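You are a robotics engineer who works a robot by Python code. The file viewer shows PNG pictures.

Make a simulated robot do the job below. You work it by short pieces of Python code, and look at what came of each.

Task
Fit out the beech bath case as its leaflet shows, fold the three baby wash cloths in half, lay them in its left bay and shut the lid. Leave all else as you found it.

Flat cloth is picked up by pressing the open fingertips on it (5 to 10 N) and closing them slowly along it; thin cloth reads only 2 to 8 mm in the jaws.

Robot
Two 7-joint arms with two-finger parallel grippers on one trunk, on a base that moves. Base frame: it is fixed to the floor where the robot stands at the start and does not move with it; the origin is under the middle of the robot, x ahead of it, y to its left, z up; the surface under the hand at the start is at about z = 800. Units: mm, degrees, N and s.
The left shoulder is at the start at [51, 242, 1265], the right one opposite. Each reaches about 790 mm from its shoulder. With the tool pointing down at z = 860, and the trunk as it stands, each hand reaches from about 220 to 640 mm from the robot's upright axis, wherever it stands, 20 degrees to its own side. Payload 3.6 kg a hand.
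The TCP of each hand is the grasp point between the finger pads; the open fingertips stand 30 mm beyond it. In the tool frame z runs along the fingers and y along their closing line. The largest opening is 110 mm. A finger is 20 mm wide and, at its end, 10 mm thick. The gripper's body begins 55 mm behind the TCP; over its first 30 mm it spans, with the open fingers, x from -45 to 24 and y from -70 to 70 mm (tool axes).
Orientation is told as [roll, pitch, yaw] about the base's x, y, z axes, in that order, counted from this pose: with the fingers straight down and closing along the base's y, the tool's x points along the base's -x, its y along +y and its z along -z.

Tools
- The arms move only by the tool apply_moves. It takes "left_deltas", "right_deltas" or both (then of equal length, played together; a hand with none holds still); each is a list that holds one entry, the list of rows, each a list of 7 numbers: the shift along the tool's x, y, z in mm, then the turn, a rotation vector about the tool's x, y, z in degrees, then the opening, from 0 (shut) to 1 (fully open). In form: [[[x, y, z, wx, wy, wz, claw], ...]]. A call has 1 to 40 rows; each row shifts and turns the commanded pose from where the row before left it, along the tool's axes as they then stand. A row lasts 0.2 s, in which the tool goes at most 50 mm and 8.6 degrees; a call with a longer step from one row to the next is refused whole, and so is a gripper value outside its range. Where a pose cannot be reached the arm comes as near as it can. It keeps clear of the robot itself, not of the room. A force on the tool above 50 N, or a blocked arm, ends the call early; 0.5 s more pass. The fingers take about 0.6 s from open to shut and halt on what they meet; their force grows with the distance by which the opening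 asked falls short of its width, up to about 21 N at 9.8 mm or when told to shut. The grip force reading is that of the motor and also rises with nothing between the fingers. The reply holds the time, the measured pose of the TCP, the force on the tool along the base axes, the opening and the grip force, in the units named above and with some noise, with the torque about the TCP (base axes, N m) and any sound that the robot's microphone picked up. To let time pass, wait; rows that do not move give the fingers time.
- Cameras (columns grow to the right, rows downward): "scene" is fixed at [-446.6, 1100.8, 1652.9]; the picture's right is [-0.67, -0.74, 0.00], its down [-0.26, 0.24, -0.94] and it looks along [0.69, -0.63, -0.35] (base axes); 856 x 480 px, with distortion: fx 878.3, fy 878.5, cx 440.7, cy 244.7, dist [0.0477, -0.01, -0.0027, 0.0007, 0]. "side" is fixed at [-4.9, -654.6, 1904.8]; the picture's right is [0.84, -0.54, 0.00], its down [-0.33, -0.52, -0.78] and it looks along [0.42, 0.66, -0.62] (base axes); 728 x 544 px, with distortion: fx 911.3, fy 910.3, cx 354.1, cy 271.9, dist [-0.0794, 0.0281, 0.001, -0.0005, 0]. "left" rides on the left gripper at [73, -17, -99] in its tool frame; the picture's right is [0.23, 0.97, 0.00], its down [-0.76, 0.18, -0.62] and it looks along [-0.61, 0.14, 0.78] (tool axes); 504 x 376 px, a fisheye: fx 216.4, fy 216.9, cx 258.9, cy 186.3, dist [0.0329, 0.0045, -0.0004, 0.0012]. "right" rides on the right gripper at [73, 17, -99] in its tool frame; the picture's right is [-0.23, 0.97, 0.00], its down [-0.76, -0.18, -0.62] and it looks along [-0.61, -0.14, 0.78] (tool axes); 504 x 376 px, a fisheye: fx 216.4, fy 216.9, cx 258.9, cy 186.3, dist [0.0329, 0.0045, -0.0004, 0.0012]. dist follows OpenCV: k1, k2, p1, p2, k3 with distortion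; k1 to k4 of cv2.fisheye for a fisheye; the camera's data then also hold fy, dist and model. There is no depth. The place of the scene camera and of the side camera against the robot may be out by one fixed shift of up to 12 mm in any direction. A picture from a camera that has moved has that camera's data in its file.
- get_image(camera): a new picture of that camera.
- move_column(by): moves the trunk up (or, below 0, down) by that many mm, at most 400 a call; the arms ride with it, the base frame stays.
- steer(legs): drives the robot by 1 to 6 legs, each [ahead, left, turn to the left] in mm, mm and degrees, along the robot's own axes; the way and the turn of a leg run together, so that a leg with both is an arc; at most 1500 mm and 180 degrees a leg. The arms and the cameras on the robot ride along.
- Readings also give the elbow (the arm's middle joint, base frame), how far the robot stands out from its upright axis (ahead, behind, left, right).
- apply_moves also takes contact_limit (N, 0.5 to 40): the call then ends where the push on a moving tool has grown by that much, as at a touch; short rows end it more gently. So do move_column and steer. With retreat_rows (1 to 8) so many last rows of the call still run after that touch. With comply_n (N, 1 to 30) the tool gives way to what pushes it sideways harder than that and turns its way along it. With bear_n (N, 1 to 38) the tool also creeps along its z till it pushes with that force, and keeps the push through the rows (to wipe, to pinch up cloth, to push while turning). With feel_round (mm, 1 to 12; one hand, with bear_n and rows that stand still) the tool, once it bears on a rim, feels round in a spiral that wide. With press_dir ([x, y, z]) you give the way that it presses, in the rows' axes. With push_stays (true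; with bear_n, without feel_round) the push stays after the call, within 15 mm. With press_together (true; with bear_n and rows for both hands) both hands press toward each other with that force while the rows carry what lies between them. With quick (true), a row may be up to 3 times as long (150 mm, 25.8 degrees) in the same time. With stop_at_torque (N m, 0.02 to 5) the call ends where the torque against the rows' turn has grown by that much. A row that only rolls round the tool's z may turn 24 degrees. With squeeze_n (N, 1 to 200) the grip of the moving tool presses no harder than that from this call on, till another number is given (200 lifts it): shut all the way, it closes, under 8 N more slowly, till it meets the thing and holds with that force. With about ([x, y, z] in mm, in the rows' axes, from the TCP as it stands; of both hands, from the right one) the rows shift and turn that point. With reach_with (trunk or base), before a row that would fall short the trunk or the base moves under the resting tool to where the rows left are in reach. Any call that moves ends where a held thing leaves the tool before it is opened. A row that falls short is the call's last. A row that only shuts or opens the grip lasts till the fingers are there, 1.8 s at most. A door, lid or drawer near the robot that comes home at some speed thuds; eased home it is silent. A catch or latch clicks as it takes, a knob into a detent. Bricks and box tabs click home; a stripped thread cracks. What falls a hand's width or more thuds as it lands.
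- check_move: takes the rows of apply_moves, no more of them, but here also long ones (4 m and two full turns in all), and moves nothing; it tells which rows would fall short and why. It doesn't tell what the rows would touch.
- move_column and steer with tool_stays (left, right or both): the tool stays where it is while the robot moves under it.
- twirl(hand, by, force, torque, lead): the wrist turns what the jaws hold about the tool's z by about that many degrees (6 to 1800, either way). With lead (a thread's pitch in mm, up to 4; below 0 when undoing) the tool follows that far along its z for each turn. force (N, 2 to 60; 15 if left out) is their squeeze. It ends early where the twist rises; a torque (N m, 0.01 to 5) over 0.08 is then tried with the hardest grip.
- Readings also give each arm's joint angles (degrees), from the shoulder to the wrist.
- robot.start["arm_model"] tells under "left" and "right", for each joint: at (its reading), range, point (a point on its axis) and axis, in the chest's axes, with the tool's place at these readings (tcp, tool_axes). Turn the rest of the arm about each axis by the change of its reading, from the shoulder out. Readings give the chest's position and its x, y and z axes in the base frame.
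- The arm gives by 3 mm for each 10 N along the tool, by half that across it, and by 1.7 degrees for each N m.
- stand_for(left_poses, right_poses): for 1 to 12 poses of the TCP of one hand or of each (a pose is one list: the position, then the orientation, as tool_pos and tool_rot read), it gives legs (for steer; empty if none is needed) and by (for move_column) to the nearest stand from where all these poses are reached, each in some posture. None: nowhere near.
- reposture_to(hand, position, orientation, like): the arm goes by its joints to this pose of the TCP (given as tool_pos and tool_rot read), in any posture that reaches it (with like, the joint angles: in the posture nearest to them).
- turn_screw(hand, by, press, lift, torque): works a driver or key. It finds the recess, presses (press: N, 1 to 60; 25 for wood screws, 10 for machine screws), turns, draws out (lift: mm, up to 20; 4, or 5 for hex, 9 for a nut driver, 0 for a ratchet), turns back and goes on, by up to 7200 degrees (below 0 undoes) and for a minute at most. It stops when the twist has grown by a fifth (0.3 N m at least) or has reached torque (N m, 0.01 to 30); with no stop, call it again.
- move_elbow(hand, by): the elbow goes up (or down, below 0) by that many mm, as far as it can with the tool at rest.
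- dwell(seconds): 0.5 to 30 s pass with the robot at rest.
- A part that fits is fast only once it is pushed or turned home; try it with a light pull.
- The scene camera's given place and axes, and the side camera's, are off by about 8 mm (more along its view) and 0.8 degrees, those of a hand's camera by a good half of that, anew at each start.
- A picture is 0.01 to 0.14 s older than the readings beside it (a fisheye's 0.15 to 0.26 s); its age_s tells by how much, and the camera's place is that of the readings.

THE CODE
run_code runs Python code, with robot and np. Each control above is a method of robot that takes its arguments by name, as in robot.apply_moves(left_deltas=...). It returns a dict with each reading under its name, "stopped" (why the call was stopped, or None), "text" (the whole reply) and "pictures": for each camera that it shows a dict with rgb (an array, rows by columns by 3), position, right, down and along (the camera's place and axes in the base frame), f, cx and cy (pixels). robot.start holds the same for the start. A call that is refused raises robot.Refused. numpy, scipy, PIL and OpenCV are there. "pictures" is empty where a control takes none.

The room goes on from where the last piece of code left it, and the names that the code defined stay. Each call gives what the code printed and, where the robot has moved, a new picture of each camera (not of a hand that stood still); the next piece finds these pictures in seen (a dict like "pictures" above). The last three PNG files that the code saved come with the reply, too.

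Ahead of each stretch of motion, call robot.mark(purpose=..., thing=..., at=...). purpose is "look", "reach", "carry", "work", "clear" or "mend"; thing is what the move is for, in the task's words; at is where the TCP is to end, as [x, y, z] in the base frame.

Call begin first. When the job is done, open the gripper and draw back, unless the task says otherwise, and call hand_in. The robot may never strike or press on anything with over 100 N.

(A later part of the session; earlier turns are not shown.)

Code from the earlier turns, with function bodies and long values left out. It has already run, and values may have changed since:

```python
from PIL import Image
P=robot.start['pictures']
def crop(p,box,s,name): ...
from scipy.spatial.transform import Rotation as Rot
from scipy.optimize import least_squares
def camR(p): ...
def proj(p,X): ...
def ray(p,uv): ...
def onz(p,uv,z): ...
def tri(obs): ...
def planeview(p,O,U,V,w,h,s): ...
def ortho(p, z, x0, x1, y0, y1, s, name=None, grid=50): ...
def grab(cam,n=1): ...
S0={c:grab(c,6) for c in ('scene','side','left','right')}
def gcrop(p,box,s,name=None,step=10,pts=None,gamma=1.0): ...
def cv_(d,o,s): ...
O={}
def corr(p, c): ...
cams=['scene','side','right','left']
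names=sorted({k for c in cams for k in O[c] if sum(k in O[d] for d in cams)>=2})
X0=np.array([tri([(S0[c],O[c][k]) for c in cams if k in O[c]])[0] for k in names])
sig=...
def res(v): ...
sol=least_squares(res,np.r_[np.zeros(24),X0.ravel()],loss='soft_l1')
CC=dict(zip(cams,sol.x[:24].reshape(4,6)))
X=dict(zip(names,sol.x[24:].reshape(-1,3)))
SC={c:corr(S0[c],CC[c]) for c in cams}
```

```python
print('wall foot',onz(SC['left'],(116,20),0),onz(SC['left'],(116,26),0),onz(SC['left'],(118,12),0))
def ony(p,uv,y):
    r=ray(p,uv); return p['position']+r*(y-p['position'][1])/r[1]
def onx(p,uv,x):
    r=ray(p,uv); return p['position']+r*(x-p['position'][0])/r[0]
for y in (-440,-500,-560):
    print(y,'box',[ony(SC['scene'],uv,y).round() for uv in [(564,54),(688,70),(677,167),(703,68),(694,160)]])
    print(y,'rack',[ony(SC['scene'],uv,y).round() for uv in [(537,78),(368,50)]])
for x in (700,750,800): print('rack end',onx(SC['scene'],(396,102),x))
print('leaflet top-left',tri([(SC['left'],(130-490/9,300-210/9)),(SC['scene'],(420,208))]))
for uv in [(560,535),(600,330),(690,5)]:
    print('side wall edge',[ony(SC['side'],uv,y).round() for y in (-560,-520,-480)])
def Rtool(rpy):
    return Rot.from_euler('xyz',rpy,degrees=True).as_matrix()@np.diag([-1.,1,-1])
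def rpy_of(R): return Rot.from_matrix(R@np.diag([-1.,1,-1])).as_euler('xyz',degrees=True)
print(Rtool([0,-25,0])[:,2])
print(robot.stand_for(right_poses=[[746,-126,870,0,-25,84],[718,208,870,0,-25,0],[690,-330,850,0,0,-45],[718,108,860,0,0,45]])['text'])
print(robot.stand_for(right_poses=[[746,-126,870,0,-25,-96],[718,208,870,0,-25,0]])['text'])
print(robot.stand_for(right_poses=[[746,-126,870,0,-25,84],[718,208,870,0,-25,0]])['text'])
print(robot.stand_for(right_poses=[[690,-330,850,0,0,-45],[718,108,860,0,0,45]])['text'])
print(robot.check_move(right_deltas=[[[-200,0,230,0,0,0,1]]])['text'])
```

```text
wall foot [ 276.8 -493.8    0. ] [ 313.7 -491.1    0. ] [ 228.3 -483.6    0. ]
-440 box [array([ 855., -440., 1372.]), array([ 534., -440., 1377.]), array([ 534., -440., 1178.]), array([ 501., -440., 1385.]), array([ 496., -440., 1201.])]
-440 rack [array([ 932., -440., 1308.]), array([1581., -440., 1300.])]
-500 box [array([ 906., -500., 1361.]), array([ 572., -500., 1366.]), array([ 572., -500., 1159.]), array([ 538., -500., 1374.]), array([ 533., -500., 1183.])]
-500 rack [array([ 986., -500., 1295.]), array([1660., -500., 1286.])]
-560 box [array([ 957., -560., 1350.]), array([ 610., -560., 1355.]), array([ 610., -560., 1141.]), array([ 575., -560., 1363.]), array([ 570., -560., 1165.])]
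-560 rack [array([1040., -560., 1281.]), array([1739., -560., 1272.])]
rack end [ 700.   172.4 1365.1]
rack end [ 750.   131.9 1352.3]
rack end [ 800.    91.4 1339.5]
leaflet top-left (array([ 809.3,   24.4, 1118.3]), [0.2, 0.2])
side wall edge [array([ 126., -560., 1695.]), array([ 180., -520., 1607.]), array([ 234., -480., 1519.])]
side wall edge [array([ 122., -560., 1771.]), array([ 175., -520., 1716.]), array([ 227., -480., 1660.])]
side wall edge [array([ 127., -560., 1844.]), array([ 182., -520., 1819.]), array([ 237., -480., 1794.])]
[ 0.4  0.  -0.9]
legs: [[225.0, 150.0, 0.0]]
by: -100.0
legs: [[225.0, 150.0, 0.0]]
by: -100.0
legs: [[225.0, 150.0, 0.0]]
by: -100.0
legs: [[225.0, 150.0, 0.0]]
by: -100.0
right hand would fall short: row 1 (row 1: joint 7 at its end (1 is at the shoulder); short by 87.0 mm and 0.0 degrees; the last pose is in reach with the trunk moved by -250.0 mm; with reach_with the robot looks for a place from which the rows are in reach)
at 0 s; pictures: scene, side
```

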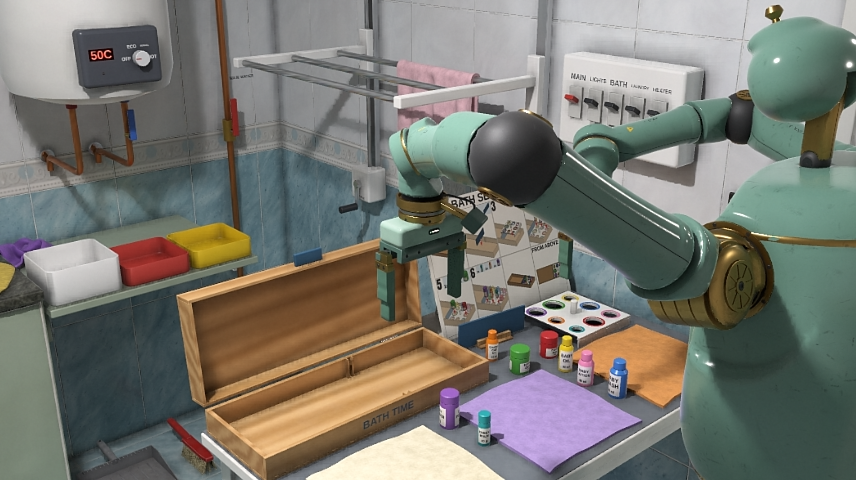

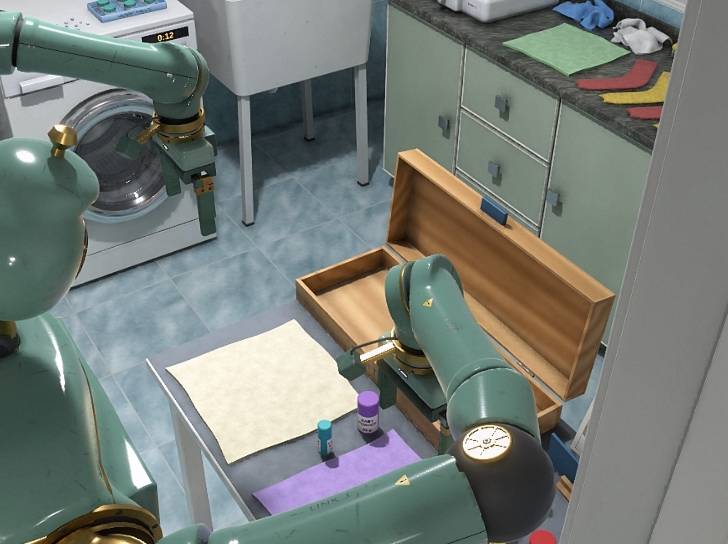

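```python
AM=robot.start['arm_model']
def rotm(a,t):
    K=np.array([[0,-a[2],a[1]],[a[2],0,-a[0]],[-a[1],a[0],0]])
    return np.eye(3)+np.sin(t)*K+(1-np.cos(t))*K@K
MD={}
for h in ('left','right'):
    m=AM[h];ax=np.array(m['axis']);ax/=np.linalg.norm(ax,axis=1)[:,None]
    TA=np.array(m['tool_axes']).T;u,_,vt=np.linalg.svd(TA)
    MD[h]=dict(q0=np.array(m['at']),pt=np.array(m['point']),ax=ax,tcp=np.array(m['tcp']),TA=u@vt,rng=np.array(m['range']))
def fk(h,q,chest):
    m=MD[h];R=chest[1].copy();t=chest[0].copy();pts=[];axs=[]
    for i in range(7):
        pts.append(R@m['pt'][i]+t);axs.append(R@m['ax'][i])
        Ri=rotm(m['ax'][i],np.radians(q[i]-m['q0'][i]))
        t=t+R@(m['pt'][i]-Ri@m['pt'][i]);R=R@Ri
    return R@m['tcp']+t,R@m['TA'],np.array(pts),np.array(axs)
def chest_of(r): return (np.array(r['chest position'],float),np.array(r['chest axes'],float).T)
def ik(h,p,R,q,chest,it=60,lim=True):
    q=np.array(q,float);rg=MD[h]['rng']
    for i in range(it):
        P_,R_,pts,axs=fk(h,q,chest)
        e=np.r_[p-P_,200*Rot.from_matrix(R@R_.T).as_rotvec()]
        if np.linalg.norm(e)<.2:break
        J=np.vstack([np.cross(axs,P_-pts).T,200*axs.T])
        n=np.linalg.norm(e); es=e*min(1,60/n)
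        dq=J.T@np.linalg.solve(J@J.T+100*np.eye(6),es)
        q+=np.degrees(dq)
        if lim:q=np.clip(q,rg[:,0]+1,rg[:,1]-1)
    return q,np.linalg.norm(e),pts
ch0=chest_of(robot.start)
for h in ('left','right'):
    p,R,pts,_=fk(h,robot.start[h+'_joint angles'],ch0);print(p,rpy_of(R),pts[3],pts[5])
def allik(h,p,R,chest,n=40,seed=0):
    rs=np.random.RandomState(seed);rg=MD[h]['rng'];out=[]
    for i in range(n):
        q,e,pts=ik(h,np.array(p,float),R,rs.uniform(rg[:,0],rg[:,1]),chest,it=80)
        if e<1: out.append((q,pts[3]))
    return out
ch=(ch0[0]+[130,130,-120],ch0[1])
for nm,p,rpy in [('slot',[718,208,870],[0,-25,0]),('div',[746,-126,870],[0,-25,84]),('div-',[746,-126,870],[0,-25,-96]),('knob',[690,-330,850],[0,0,-45]),('bay',[718,108,860],[0,0,45]),('blue',[423,-144,860],[0,-20,0])]:
    s=allik('right',p,Rtool(rpy),ch);print(nm,len(s))
    for q,e in sorted(s,key=lambda a:(a[0][5]>0,a[1][2]))[::2]: print('   ',q.round(),e.round())
```

```text
[ 384.1  382.5 1190.5] [-0.4  0.1 -0.2] [ 122.1  489.1 1443.4] [ 384.3  383.9 1380.5]
[ 461.3  -73.7 1097.9] [-0.2  0.6  0. ] [ 342.9 -332.8 1331.2] [ 463.2  -73.  1287.8]
slot 17
    [  58.  -22.  -35.   51.   33. -104.   74.] [422.  21. 995.]
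    [  58.  -22.  -35.   51.   33. -104.   74.] [422.  21. 995.]
    [  68.  -14.  -60.   51.   57. -100.   85.] [ 452.  -13. 1023.]
    [  59.  -22.  -37.   51.  149.  104. -171.] [423.  19. 996.]
    [  63.  -17.  -49.   51.  163.  103. -164.] [ 439.   -0. 1008.]
    [  76.  -11.  -78.   51. -163.   93. -146.] [ 468.  -27. 1055.]
    [  76.  -11.  -78.   51. -163.   93. -146.] [ 468.  -27. 1055.]
    [  79.  -10.  -84.   51. -156.   90. -142.] [ 472.  -29. 1066.]
    [ 106.  -22. -145.   51.  -79.   52. -125.] [ 463.   21. 1177.]
div 18
    [  62.    5.   13.   47.   67. -133.  -41.] [ 457. -145. 1002.]
    [  63.    2.   20.   47.   59. -135.  -44.] [ 460. -132. 1004.]
    [  64.   19.  -23.   47.   95. -119.  -38.] [ 449. -204. 1013.]
    [  88.  -13.   98.   47.  -34. -110.  -85.] [ 488.  -71. 1101.]
    [103.  -3. 146.  47. -91. -84. -96.] [ 493. -112. 1166.]
    [ 63.   2.  20.  47. 139. 135.  36.] [ 460. -133. 1004.]
    [ 68.  -5.  42.  47. 115. 134.  27.] [ 469. -101. 1022.]
    [ 94. -11. 117.  47.  63. 100.  27.] [ 492.  -80. 1129.]
    [ 101.   25. -138.   47.  -43.   70.   73.] [ 472. -227. 1155.]
div- 21
    [  67.   -2.  -13.   38.   35. -133.  150.] [ 469.  -92. 1024.]
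    [  67.  -13.   19.   38.   -6. -123.  134.] [ 465.  -51. 1028.]
    [  72.    7.  -46.   38.   69. -132.  161.] [ 476. -127. 1043.]
    [  73.  -21.   51.   38.  -44. -109.  121.] [ 466.  -21. 1052.]
    [  82.   12.  -82.   38.   98. -120.  163.] [ 485. -146. 1081.]
    [  69.  -16.   30.   38.   81.  119. -132.] [ 465.  -40. 1034.]
    [  74.    8.  -54.   38.  163.  130. -112.] [ 479. -134. 1051.]
    [  82.   12.  -83.   38. -163.  119.  -98.] [ 486. -146. 1081.]
    [  82.   12.  -83.   38. -163.  119.  -98.] [ 486. -146. 1081.]
    [  82.   12.  -83.   38. -163.  119.  -98.] [ 486. -146. 1081.]
    [ 100.    4. -146.   38.  -89.   91.  -84.] [ 494. -116. 1148.]
knob 27
    [  56.   20.   12.   53.   54. -136.   74.] [ 427. -223.  986.]
    [  60.   11.   31.   53.   29. -133.   62.] [ 443. -186.  991.]
    [  56.   31.  -12.   53.   76. -130.   82.] [ 410. -267.  999.]
    [  68.    2.   55.   53.   -5. -121.   44.] [ 465. -149. 1019.]
    [  71.    0.   63.   53.  -16. -117.   38.] [ 472. -140. 1032.]
    [  66.   44.  -50.   53.   99. -112.   83.] [ 401. -310. 1044.]
    [ 85.  48. -94.  53. 119. -92.  77.] [ 407. -324. 1103.]
    [ 57.  31. -13.  53. 163. 130. 168.] [ 410. -267.  999.]
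    [  65.   43.  -48.   53. -156.  113. -171.] [ 401. -309. 1042.]
    [  65.   43.  -48.   53. -156.  113. -171.] [ 401. -309. 1042.]
    [ 94.  -0. 113.  53.  52.  84. 150.] [ 492. -137. 1127.]
    [  97.   45. -122.   53.  -92.   80. -155.] [ 419. -315. 1140.]
    [ 100.   44. -130.   53.  -85.   77. -155.] [ 423. -310. 1150.]
    [105.   8. 143.  53.  24.  68. 165.] [ 486. -175. 1175.]
bay 11
    [  66.  -20.   -9.   37.   42. -124.   20.] [ 450.    0. 1030.]
    [  71.  -10.  -44.   37.   76. -118.   28.] [ 467.  -37. 1043.]
    [  72.   -9.  -47.   37.   79. -117.   29.] [ 469.  -40. 1045.]
    [  80.   -5.  -76.   37.  103. -106.   29.] [ 481.  -57. 1074.]
    [  91.   -5. -108.   37. -106.   91.  149.] [ 487.  -55. 1113.]
    [ 101.  -13. -146.   36.  -58.   77.  147.] [ 482.  -27. 1150.]
blue 0
at 0 s; pictures: none, as the robot has not moved
```

```python
sc=dict(d3=(585,210),d6=(420,745),gi=(365,770),pi=(626,655),fc=(810,805),tl=(935,718),bl=(957,830))
lf=dict(d3=(897,502),d6=(572,765),gi=(530,757),pi=(727,805),fc=(762,965),tl=(868,970),bl=(828,1030))
L=[]
for k in sc:
    a=np.array([420+sc[k][0]/8-.5,180+sc[k][1]/8-.5]);b=np.array([130-lf[k][0]/9-.5,300-lf[k][1]/9-.5])
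    Xk,e=tri([(SC['scene'],a),(SC['left'],b)]);print(k,Xk,e);L.append(Xk)
L=np.array(L);co=np.linalg.lstsq(np.c_[np.ones(len(L)),L[:,1]+200,L[:,2]-800],L[:,0],rcond=None)[0];print(np.round(co,3).tolist())
r=robot.get_image(camera='right');print(r['text'])

from scipy.spatial.transform import Slerp
LAST={}
def upd(r):
    LAST.update({k:v for k,v in r.items() if k not in('pictures','text')});return r
def read(n=3):
    rs=[robot.get_image(camera='right') for i in range(n)]
    upd(rs[-1])
    for h in('left','right'):
        LAST[h+'_tool_pos']=np.mean([r[h+'_tool_pos'] for r in rs],0)
        LAST[h+'_tool_rot']=Rot.from_euler('xyz',[r[h+'_tool_rot'] for r in rs],degrees=True).mean().as_euler('xyz',degrees=True)
        LAST[h+'_ft_force']=np.mean([r[h+'_ft_force'] for r in rs],0)
    return LAST
def pose(h): return np.array(LAST[h+'_tool_pos'],float),Rtool(LAST[h+'_tool_rot'])
def show(r,hands=('left','right')):
    print('t',r.get('t'),'stopped',r.get('stopped'))
    for h in hands:
        print(h,*[np.round(r[h+k],1) for k in('_tool_pos','_tool_rot','_ft_force')],'T',np.round(r[h+'_wrist_torque'],2).tolist(),'w',r[h+'_grip_width'],'gf',r[h+'_grasp_force'],'q',np.round(r[h+'_joint angles']).astype(int),'el',np.round(r[h+'_elbow']))
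    known=('t:','left_','right_','trunk travel','robot x','stands out','chest ')
    ex=[l for l in r.get('text','').split('\n') if l and not l.startswith(known)]
    if ex: print('   ',ex)
```

```text
d3 [ 836.3 -207.6 1068.4] [0.5, 0.4]
d6 [ 859.3 -172.8  911. ] [0.1, 0.1]
gi [ 859.7 -152.2  908.7] [0.0, 0.0]
pi [ 839.7 -234.7  928.3] [0.0, 0.0]
fc [ 828.6 -303.1  867.3] [0.2, 0.1]
tl [ 817.  -343.4  888.8] [0.6, 0.4]
bl [ 831.6 -373.1  840.3] [0.7, 0.4]
[860.846, 0.201, -0.093]
taken
at 0 s; pictures: none, as the robot has not moved
```

```python
print(r.keys())
def lineplane(p,a,b):
    n=np.cross(ray(p,a),ray(p,b));n/=np.linalg.norm(n);return n,n@p['position']
n1,d1=lineplane(SC['side'],(140+1291/3,130+947/3),(140+1368/3,130+805/3))
n2,d2=lineplane(SC['scene'],(160+1335/5,220+180/5),(160+1408/5,220+570/5))
for z in (800,850,900,1000,1100):
    print(np.linalg.solve([n1,n2,[0,0,1]],[d1,d2,z]))
gcrop(S0['right'],(100,190,330,260),6,'a.png',gamma=.8)
gcrop(S0['side'],(530,370,630,500),9,'b.png',gamma=.8)
gcrop(S0['scene'],(410,240,600,360),7,'c.png',gamma=.8)
```

```text
dict_keys(['stopped', 'text', 'taken', 'pictures'])
[801.8 -36.3 800. ]
[818.9 -37.9 850. ]
[835.9 -39.5 900. ]
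[ 869.9  -42.8 1000. ]
[ 903.9  -46.  1100. ]
at 0 s; pictures: a.png, b.png, c.png
```

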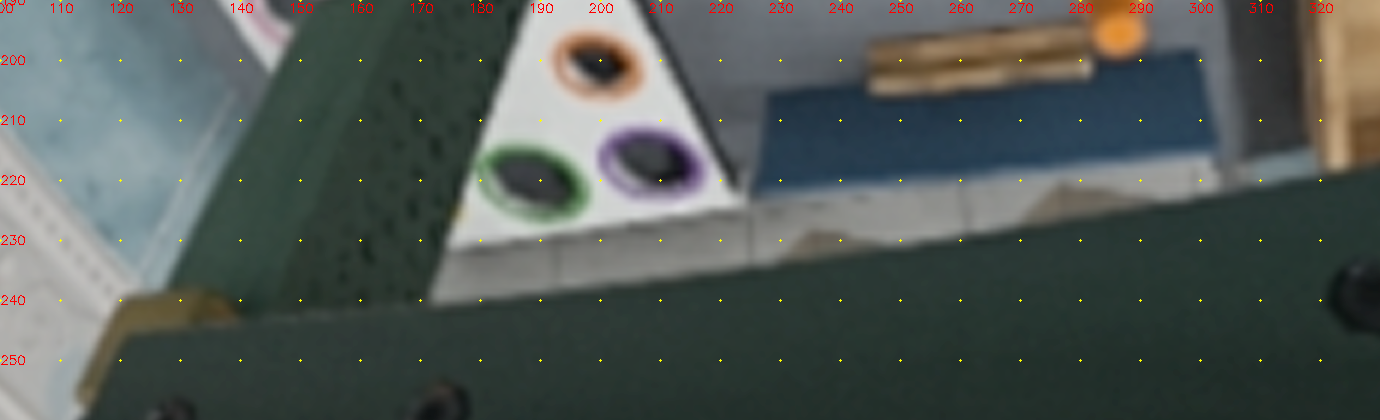

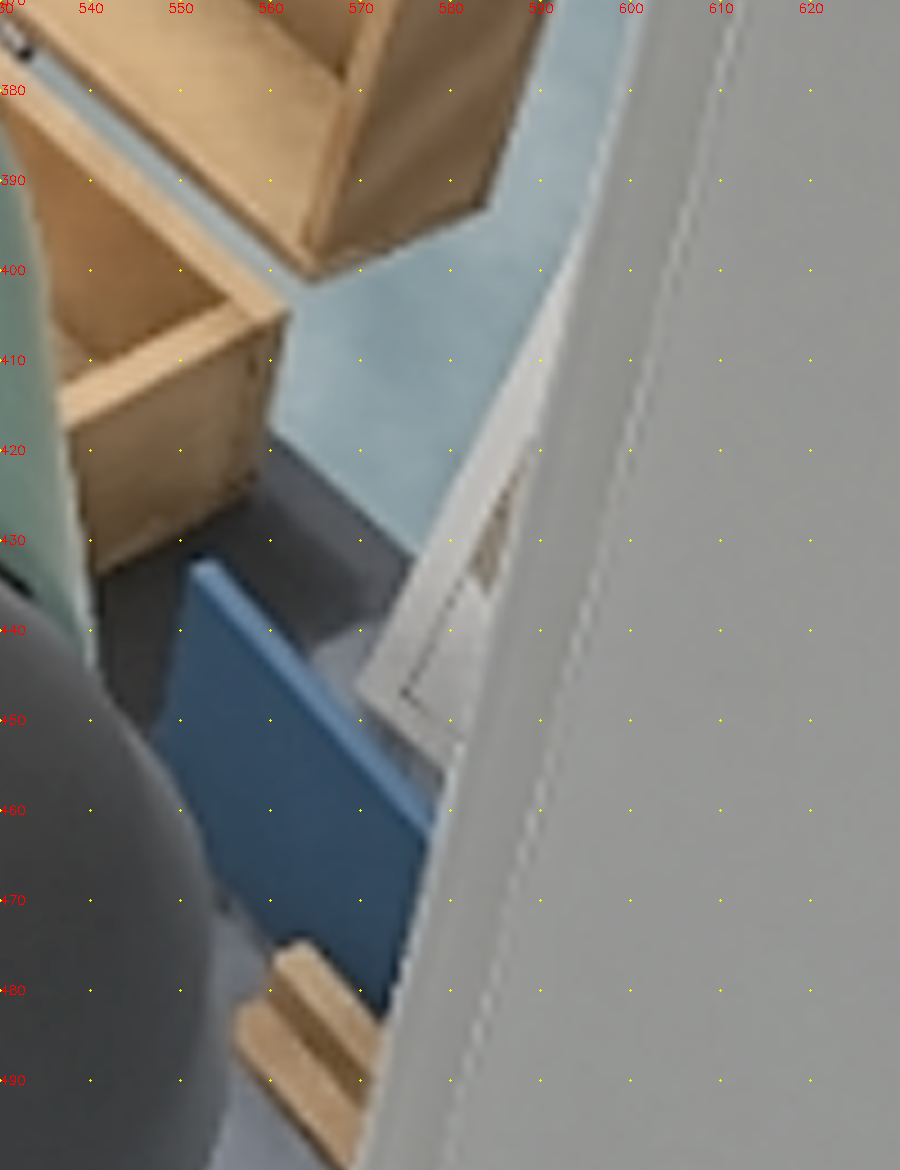

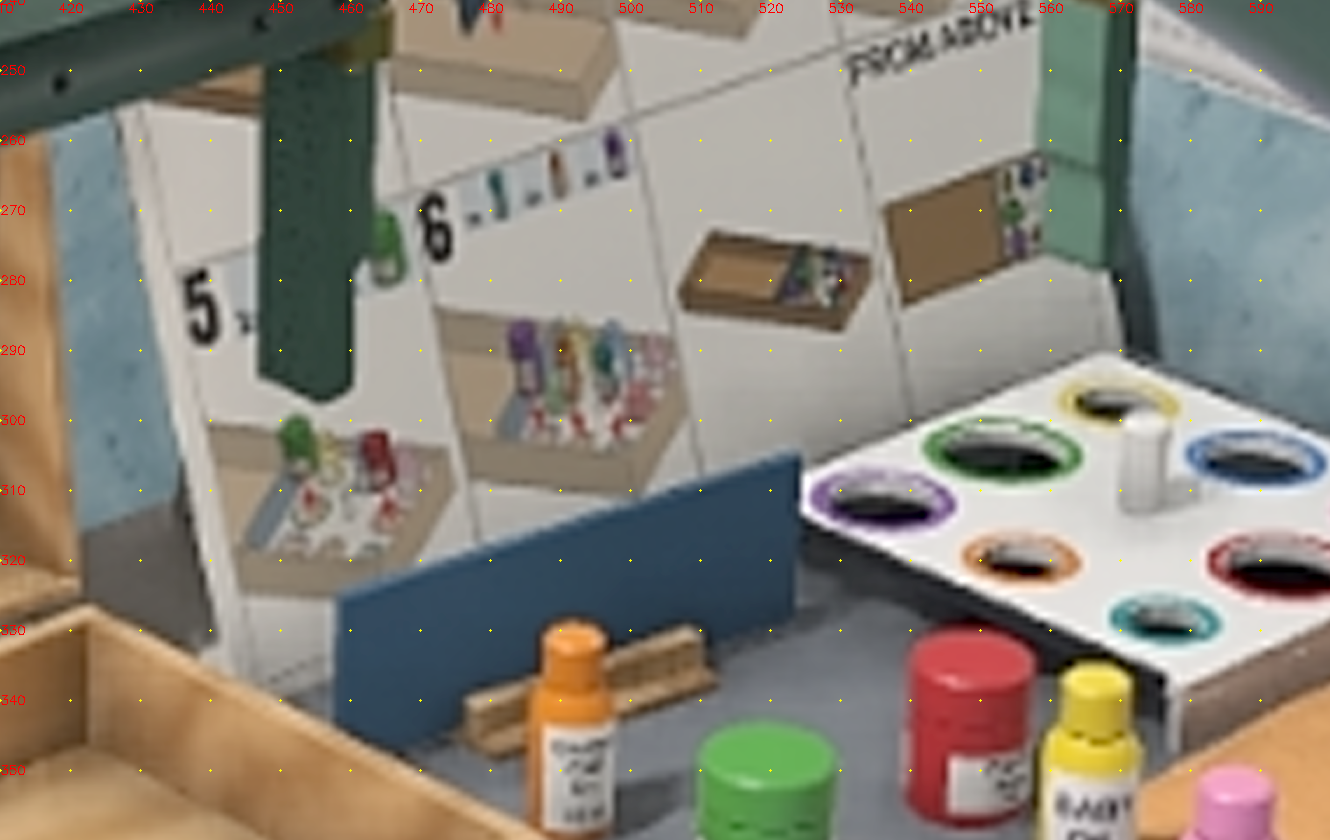

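```python
robot.mark(purpose='reach',thing='divider',at=[746,-126,862])
r=upd(robot.move_column(by=-100));show(r);print(r['chest position'],r['chest axes'],r['robot x, y, heading'],r['stands out'])
p=corr(grab('scene'),CC['scene']);gcrop(p,(520,100,856,480),3,'a.png',step=20)
for uv in [(680,400),(680,440),(680,478)]:
    r_=ray(p,uv);o=p['position']
    print('scene',uv,[ (o+r_*(y-o[1])/r_[1]).round() for y in (100,50,0)])
```

```text
t 1.8 stopped None
left [ 383.6  382.5 1091.1] [-0.4  0.3 -0.1] [0.  0.1 0.3] T [-0.02, 0.01, -0.01] w 109.9 gf 0.1 q [  5 133   1 119 151 -80  46] el [ 124.  469. 1374.]
right [461.3 -73.8 998.7] [-0.2  0.5  0. ] [ 0.1 -0.3  0.1] T [0.04, 0.02, -0.01] w 109.9 gf 0.0 q [ 117   23 -107  103 -103   93 -132] el [ 366. -340. 1246.]
[59.8, 0.1, 1166.6] [[0.9861, 0.0, -0.166], [0.0, 1.0, -0.0001], [0.166, 0.0001, 0.9861]] [-1.8, -0.7, 0.1] [520.0, 310.0, 540.0, 400.0]
scene (680, 400) [array([ 142.,  100., 1008.]), array([172.,  50., 976.]), array([201.,   0., 944.])]
scene (680, 440) [array([135., 100., 945.]), array([164.,  50., 909.]), array([193.,   0., 874.])]
scene (680, 478) [array([127., 100., 883.]), array([156.,  50., 844.]), array([185.,   0., 806.])]
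at 2 s; pictures: scene, right, left, side, a.png
```

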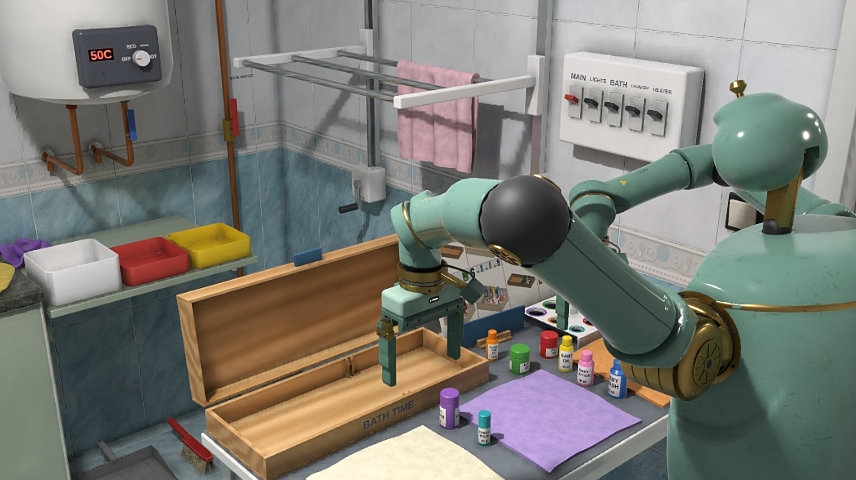

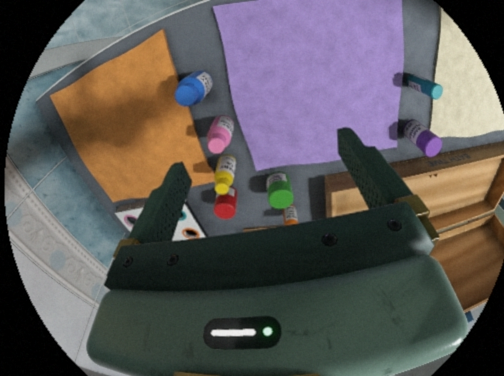

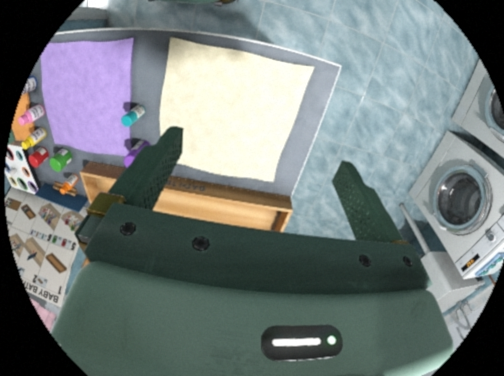

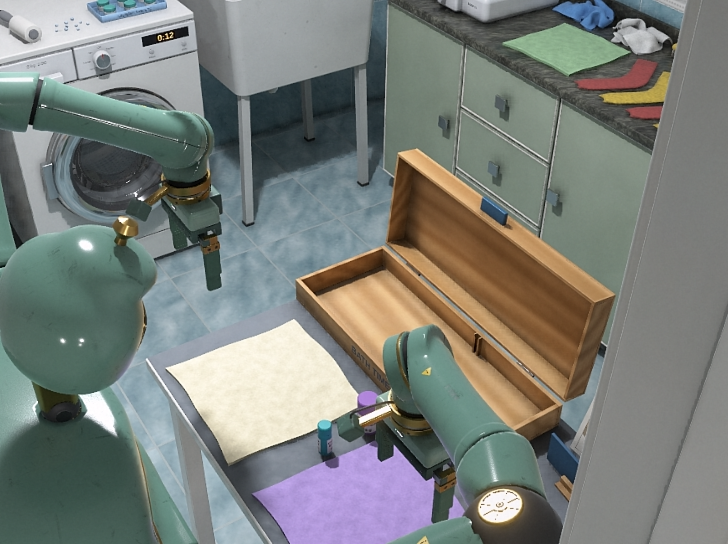

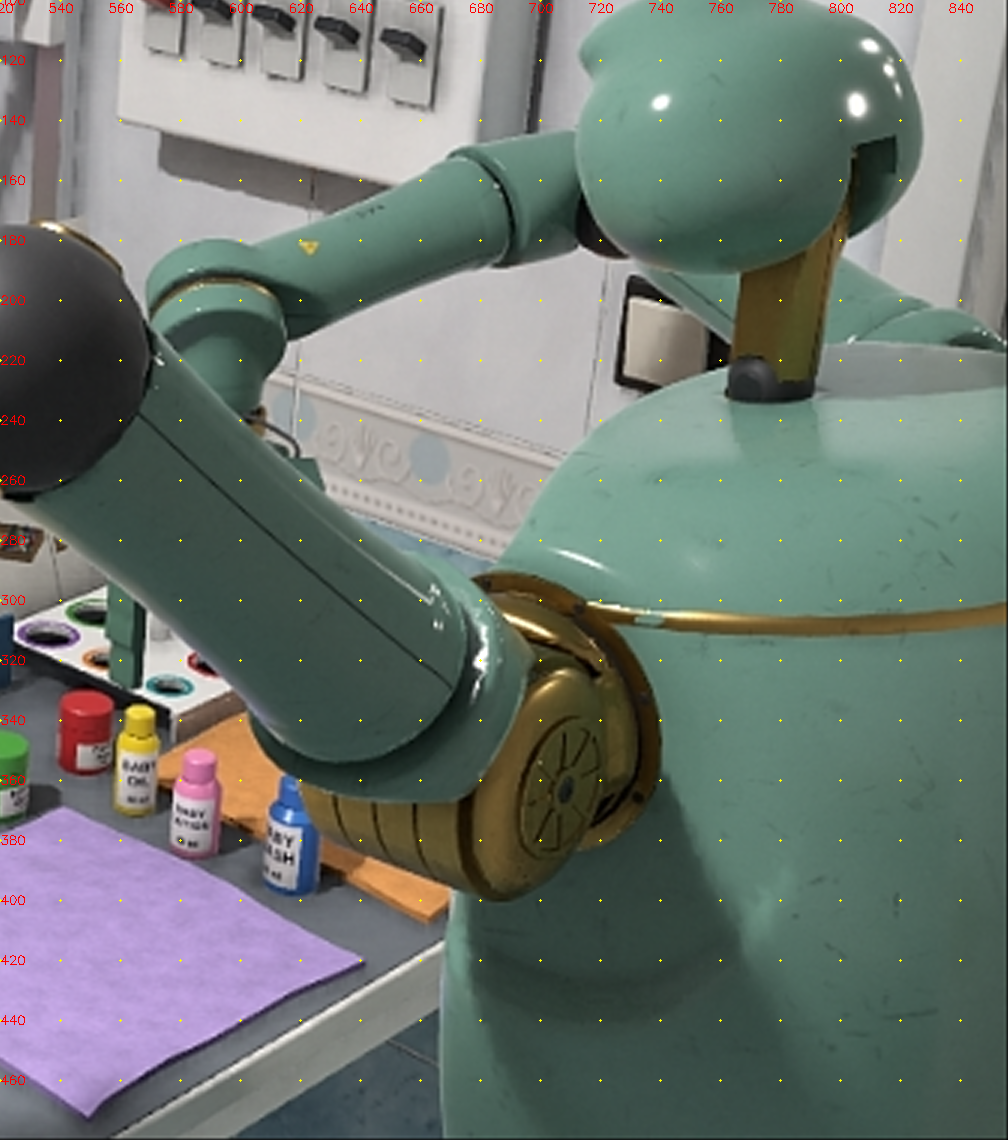

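```python
S1={c:grab(c,5) for c in cams}
r=upd(robot.steer(legs=[[120,170,0]]));show(r);print(r['chest position'],r['chest axes'],r['robot x, y, heading'],r['stands out'])
S2={c:grab(c,5) for c in cams}
gcrop(S1['side'],(400,280,580,440),8,'a.png',gamma=.8)
gcrop(S2['right'],(60,0,504,260),3.4,'b.png',gamma=.8)
```

```text
t 4.0 stopped None
left [ 506.8  547.4 1090.7] [-0.4  0.3 -0.2] [0.  0.1 0.2] T [-0.02, 0.01, 0.01] w 109.9 gf 0.1 q [  5 133   1 119 151 -80  46] el [ 247.  635. 1374.]
right [583.   91.3 998.2] [-0.2  0.5  0. ] [-0.1 -0.1  0. ] T [0.01, -0.01, 0.0] w 109.9 gf 0.1 q [ 117   23 -107  103 -103   93 -132] el [ 487. -174. 1245.]
[181.4, 165.5, 1166.6] [[0.9861, -0.0015, -0.1662], [0.0015, 1.0, 0.0003], [0.1662, -0.0006, 0.9861]] [122.7, 169.9, -0.1] [520.0, 320.0, 540.0, 400.0]
at 4 s; pictures: scene, right, left, side, a.png, b.png
```

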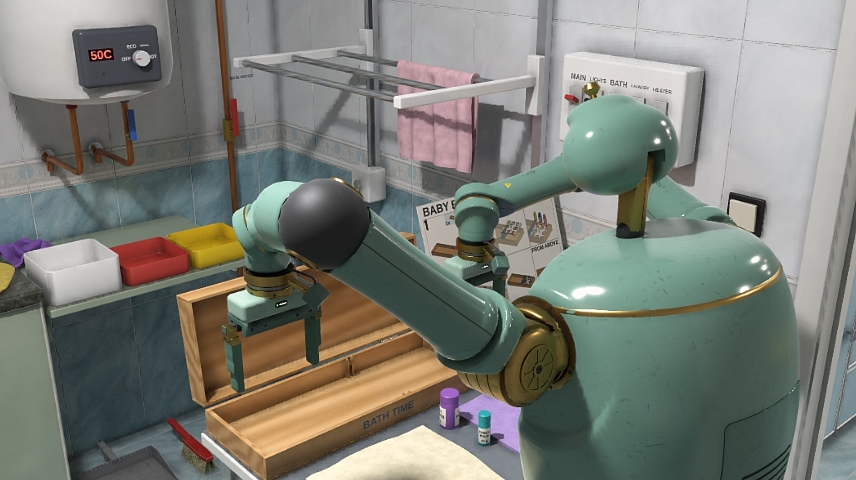

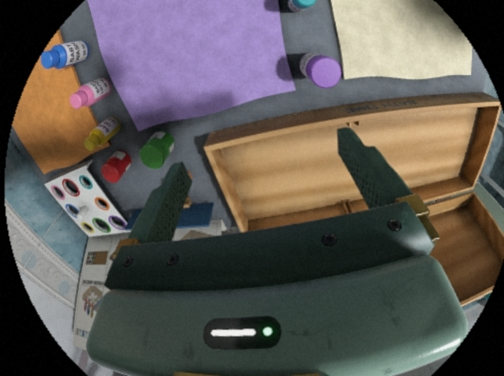

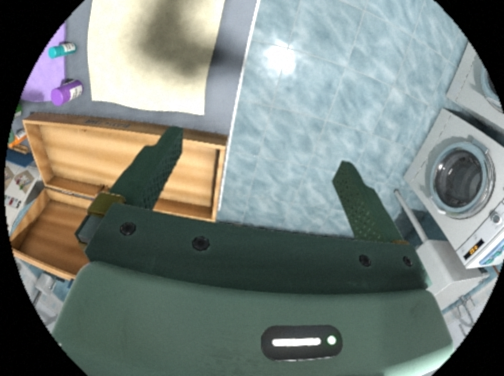

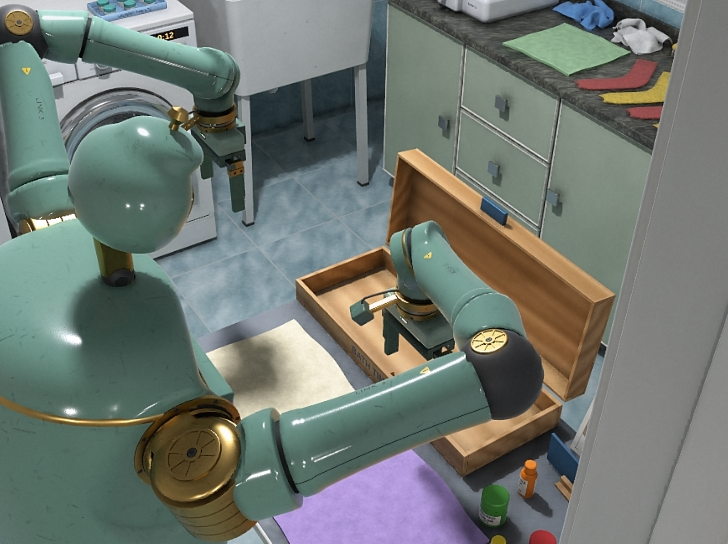

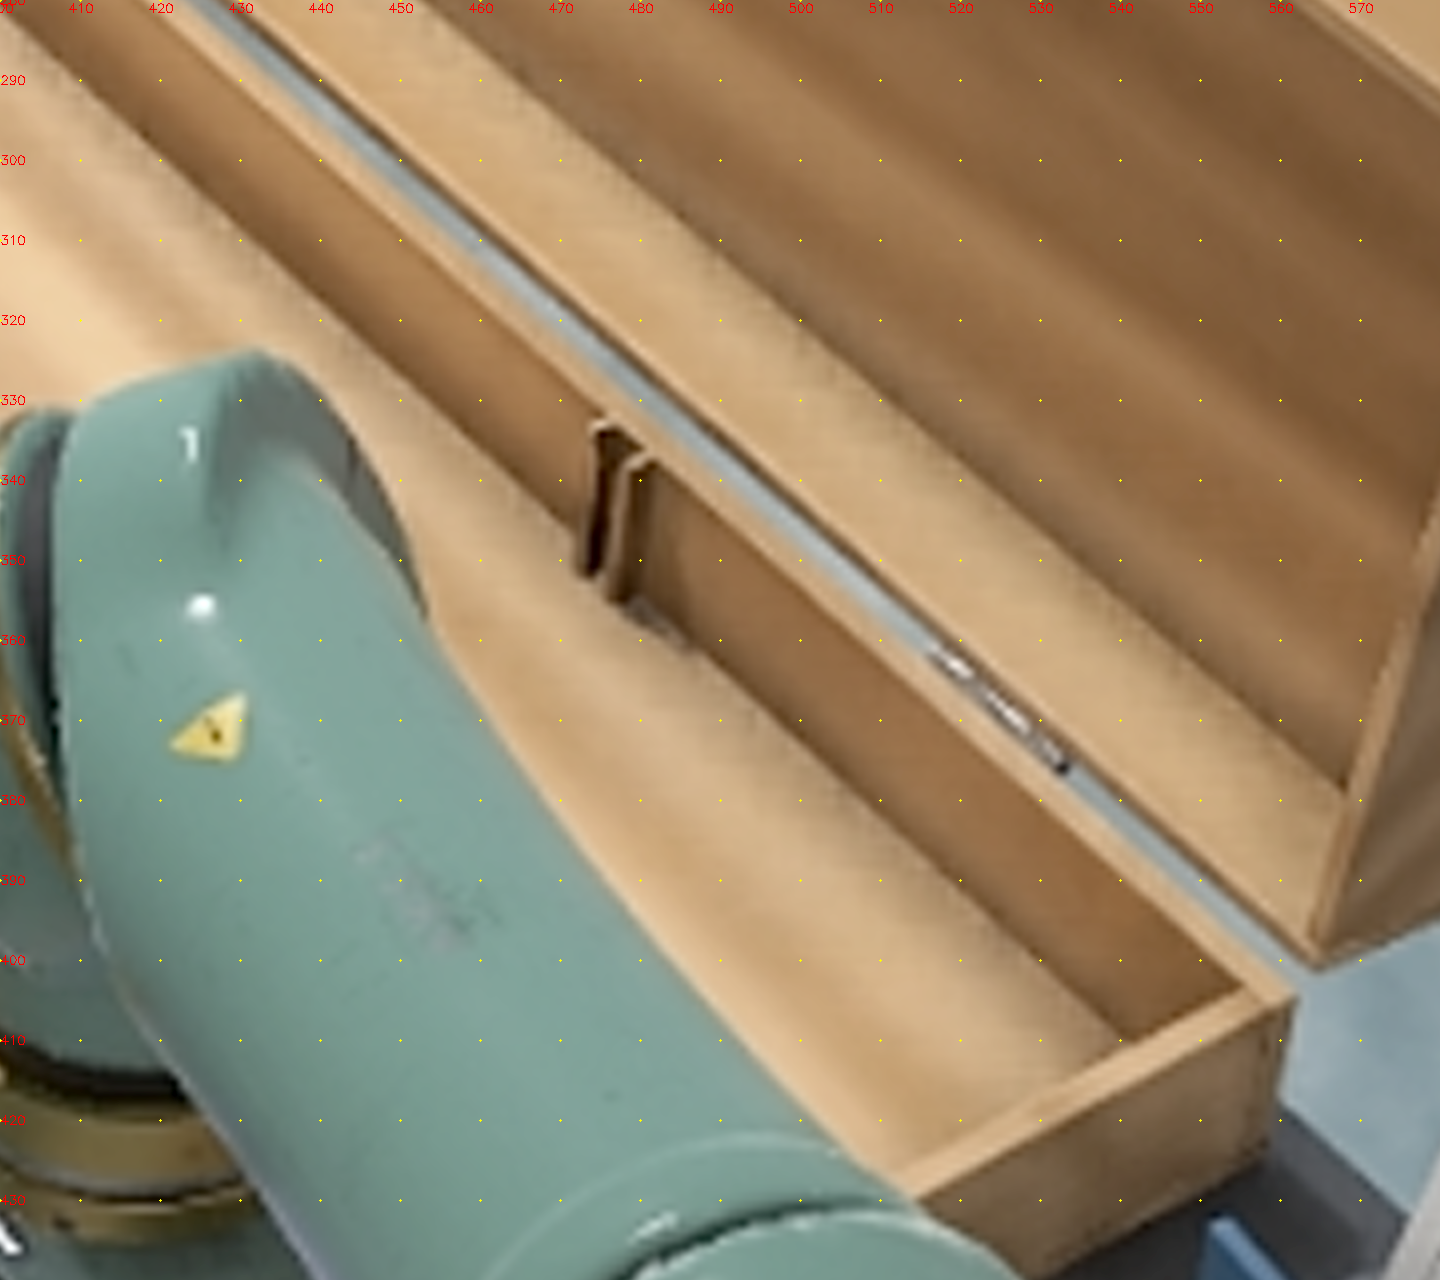

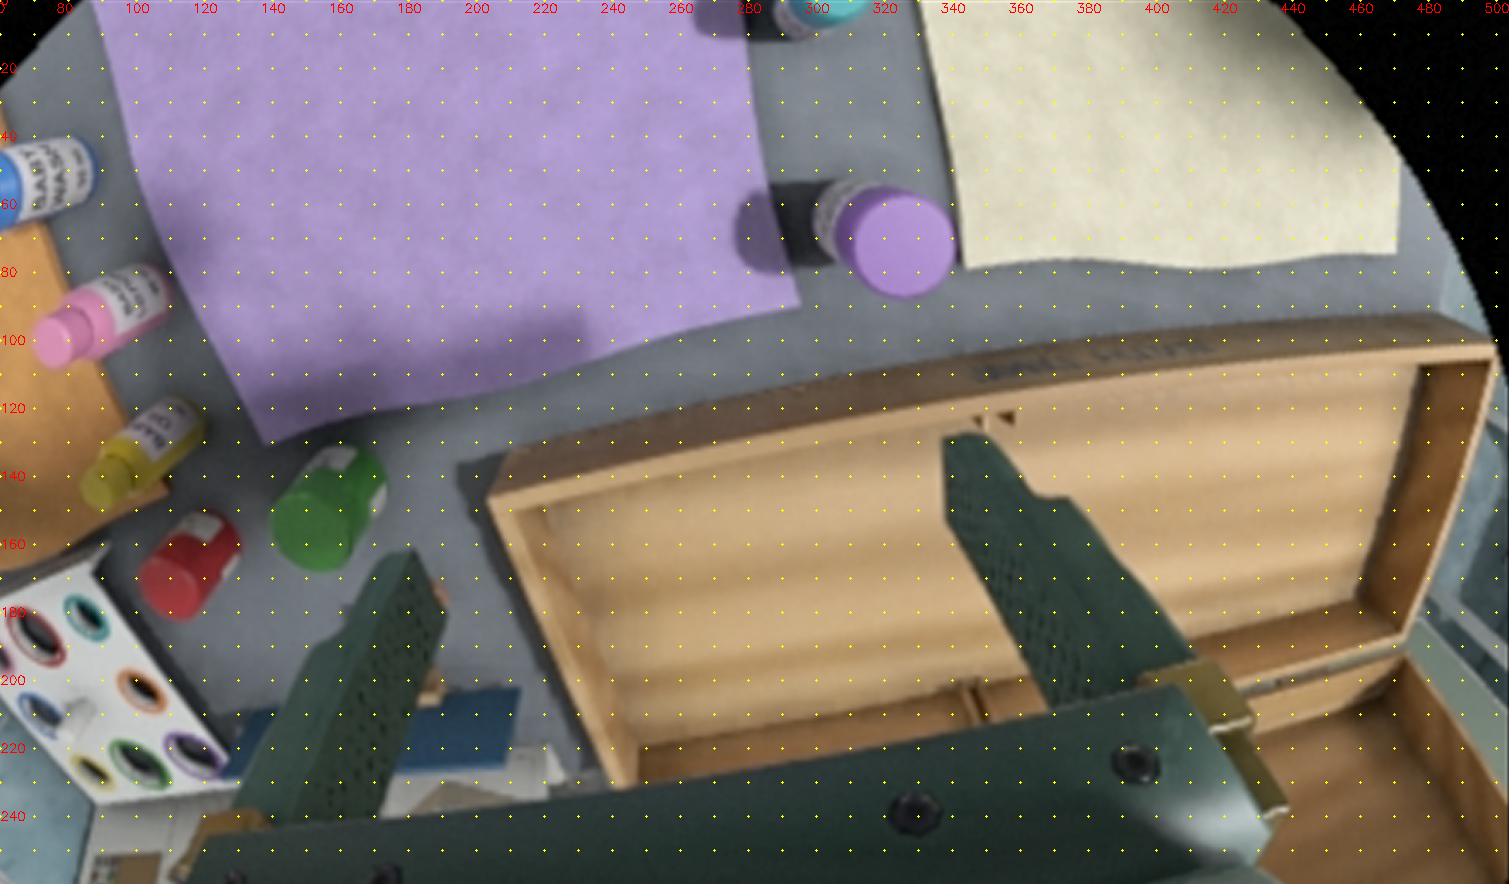

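```python
MOUNT={'right':dict(position=np.array([73,17,-99.]),right=np.array([-0.23,0.97,0]),down=np.array([-0.76,-0.18,-0.62]),along=np.array([-0.61,-0.14,0.78])),'left':{}}
for h in('left','right'):
    p=P[h];t=np.array(robot.start[h+'_tool_pos']);R=Rtool(robot.start[h+'_tool_rot'])
    m=dict(p);m['position']=R.T@(p['position']-t)
    for k in('right','down','along'): m[k]=R.T@p[k]
    MOUNT[h]=m;print(h,m['position'],np.round(camR(m),4).tolist())
def fingpts(w):
    return np.array([[x,s*(w/2+d),30] for s in(-1,1) for x in(10,-10) for d in(0,10)])
ims=[]
for h in('right','left'):
    row=[]
    uv=proj(MOUNT[h],fingpts(110))
    for box in((150,115,220,205),(320,115,390,205)):
        row.append(gcrop(S2[h],box,9,pts=uv,gamma=.55))
    ims.append(np.hstack(row))
Image.fromarray(ims[0]).save('a.png');Image.fromarray(ims[1]).save('b.png')
```

```text
left [ 73.7 -17.  -99.3] [[0.2297, 0.9732, 0.0011], [-0.7617, 0.1804, -0.6224], [-0.606, 0.1421, 0.7828]]
right [ 73.2  17.1 -99. ] [[-0.2259, 0.9742, 0.0023], [-0.7631, -0.1755, -0.622], [-0.6055, -0.1422, 0.783]]
at 4 s; pictures: a.png, b.png
```

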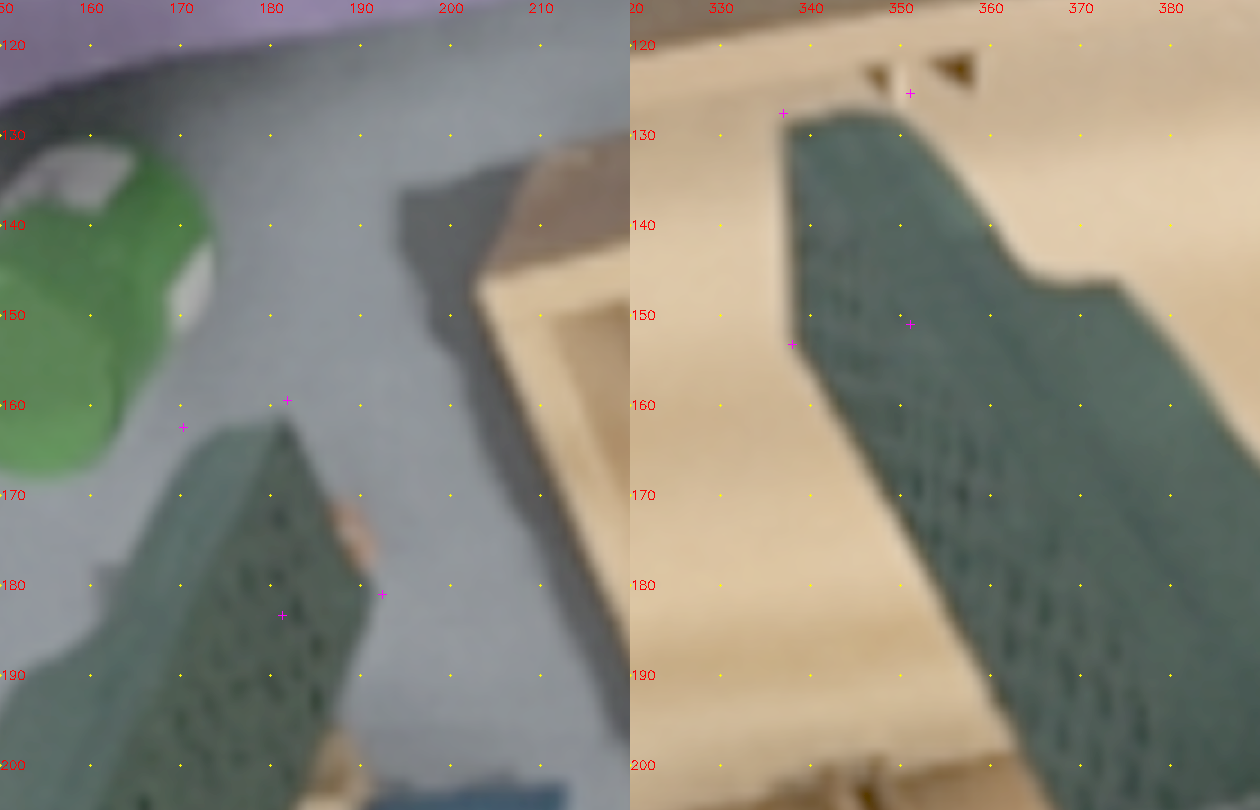

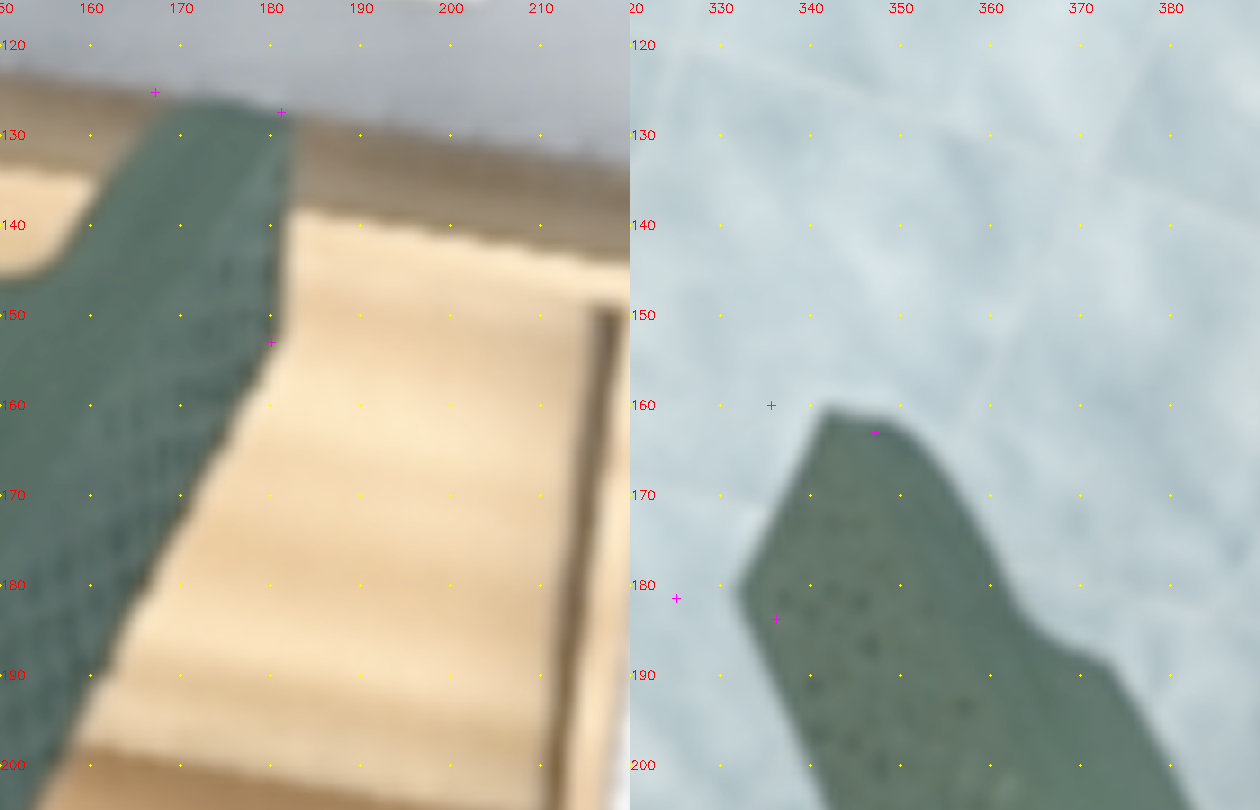

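```python
def asR(o): 
    o=np.asarray(o,float); return o if o.shape==(3,3) else Rtool(o)
def dense(p0,R0,g0,wps,blend=30):
    # wps: list of (pos, rot or None, grip or None); returns dense samples with rounded corners
    Ps=[np.array(p0,float)];Rs=[R0];Gs=[g0]
    for w in wps:
        Ps.append(np.array(w[0],float));Rs.append(Rs[-1] if w[1] is None else asR(w[1]));Gs.append(Gs[-1] if len(w)<3 or w[2] is None else w[2])
    n=len(Ps)-1;N=60
    s=np.linspace(0,n,n*N+1);Ps=np.array(Ps)
    pos=np.array([np.interp(s,np.arange(n+1),Ps[:,k]) for k in range(3)]).T
    for i in range(1,n):
        b=blend[i-1] if isinstance(blend,(list,tuple)) else blend
        la=np.linalg.norm(Ps[i]-Ps[i-1]);lb=np.linalg.norm(Ps[i+1]-Ps[i])
        if b<=0 or la<1e-6 or lb<1e-6: continue
        a=min(.5,b/la);c=min(.5,b/lb)
        A=Ps[i]+(Ps[i-1]-Ps[i])*a;C=Ps[i]+(Ps[i+1]-Ps[i])*c
        m=(s>=i-a)&(s<=i+c);t=np.where(s[m]<i,.5*(s[m]-(i-a))/a,.5+.5*(s[m]-i)/c)[:,None]
        pos[m]=(1-t)**2*A+2*t*(1-t)*Ps[i]+t*t*C
    rot=Slerp(np.arange(n+1),Rot.from_matrix(Rs))(s)
    return s,pos,rot,np.interp(s,np.arange(n+1),Gs)
def plan(spec,v=42,w=8,blend=30,ease=True,nmin=1):
    # spec: {hand: waypoints}; all hands have the same number of waypoints. v may be a list per segment
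    D={h:dense(*pose(h),GR[h],wp,blend) for h,wp in spec.items()}
    s=next(iter(D.values()))[0];dt=np.zeros(len(s)-1)
    vv=np.array(v,float)[np.minimum(s[:-1].astype(int),len(v)-1)] if isinstance(v,(list,tuple)) else np.full(len(dt),float(v))
    for h,(s,pos,rot,g) in D.items():
        dt=np.maximum(dt,np.maximum.reduce([np.linalg.norm(np.diff(pos,axis=0),axis=1)/vv,np.degrees((rot[:-1].inv()*rot[1:]).magnitude())/w,np.abs(np.diff(g))/.3]))
    T=np.r_[0,np.cumsum(dt+1e-9)]
    n=max(nmin,int(np.ceil(T[-1]+(1 if ease and T[-1]>1.5 else 0))))
    wts=np.ones(n)
    if ease and n>=3: wts[0]=wts[-1]=.5
    while T[-1]/wts.sum()>1.0001: wts=np.r_[wts[:1],1,wts[1:]]
    ss=np.interp(np.cumsum(wts)/wts.sum()*T[-1],T,s)
    out={};tr={}
    for h,(s,pos,rot,g) in D.items():
        pp=np.array([np.interp(ss,s,pos[:,k]) for k in range(3)]).T;rr=Slerp(s,rot)(np.clip(ss,0,s[-1])).as_matrix();gg=np.interp(ss,s,g)
        p,R=pose(h);rows=[]
        for a,b,c in zip(pp,rr,gg):
            rows.append([*map(float,R.T@(a-p)),*map(float,np.degrees(Rot.from_matrix(R.T@b).as_rotvec())),float(np.clip(c,0,1))]);p,R=a,b
        out[h]=rows;tr[h]=(pp,rr)
    return out,tr
GR={'left':1.,'right':1.}
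def check(spec,**k):
    rows,tr=plan(spec,**k)
    print(len(next(iter(rows.values()))),'rows:',robot.check_move(**{h+'_deltas':[r[:40]] for h,r in rows.items()})['text'])
    for h in rows:
        q=np.array(LAST[h+'_joint angles']);Q=[];E=[]
        for a,b in zip(*tr[h]):
            q,e,pts=ik(h,a,b,q,chest_of(LAST));Q.append(q);E.append(e)
        print('  model',h,'end q',q.round(),'elbow',pts[3].round(),'max err %.1f'%max(E))
def go(spec,v=42,w=8,blend=30,ease=True,nmin=1,tail=0,quiet=False,**kw):
    rows,tr=plan(spec,v=v,w=w,blend=blend,ease=ease,nmin=nmin)
    for h in rows: rows[h]+= [[0,0,0,0,0,0,rows[h][-1][6]]]*tail
    n=len(next(iter(rows.values())))
    for i in range(0,n,40):
        r=upd(robot.apply_moves(**{h+'_deltas':[x[i:i+40]] for h,x in rows.items()},**kw))
        if r['stopped']: break
    for h in rows: GR[h]=rows[h][-1][6]
    if not quiet: show(r,tuple(rows))
    return r
check({'right':[([690,-50,965],[0,-17,-65],.6),([746,-108,915],[0,-25,-95.6],.3)]},blend=80)
```

```text
14 rows: every row is in reach
  model right end q [ 105.   17. -121.   54. -119.  103.  -81.] elbow [ 505. -146. 1177.] max err 0.1
at 4 s; pictures: scene, side
```

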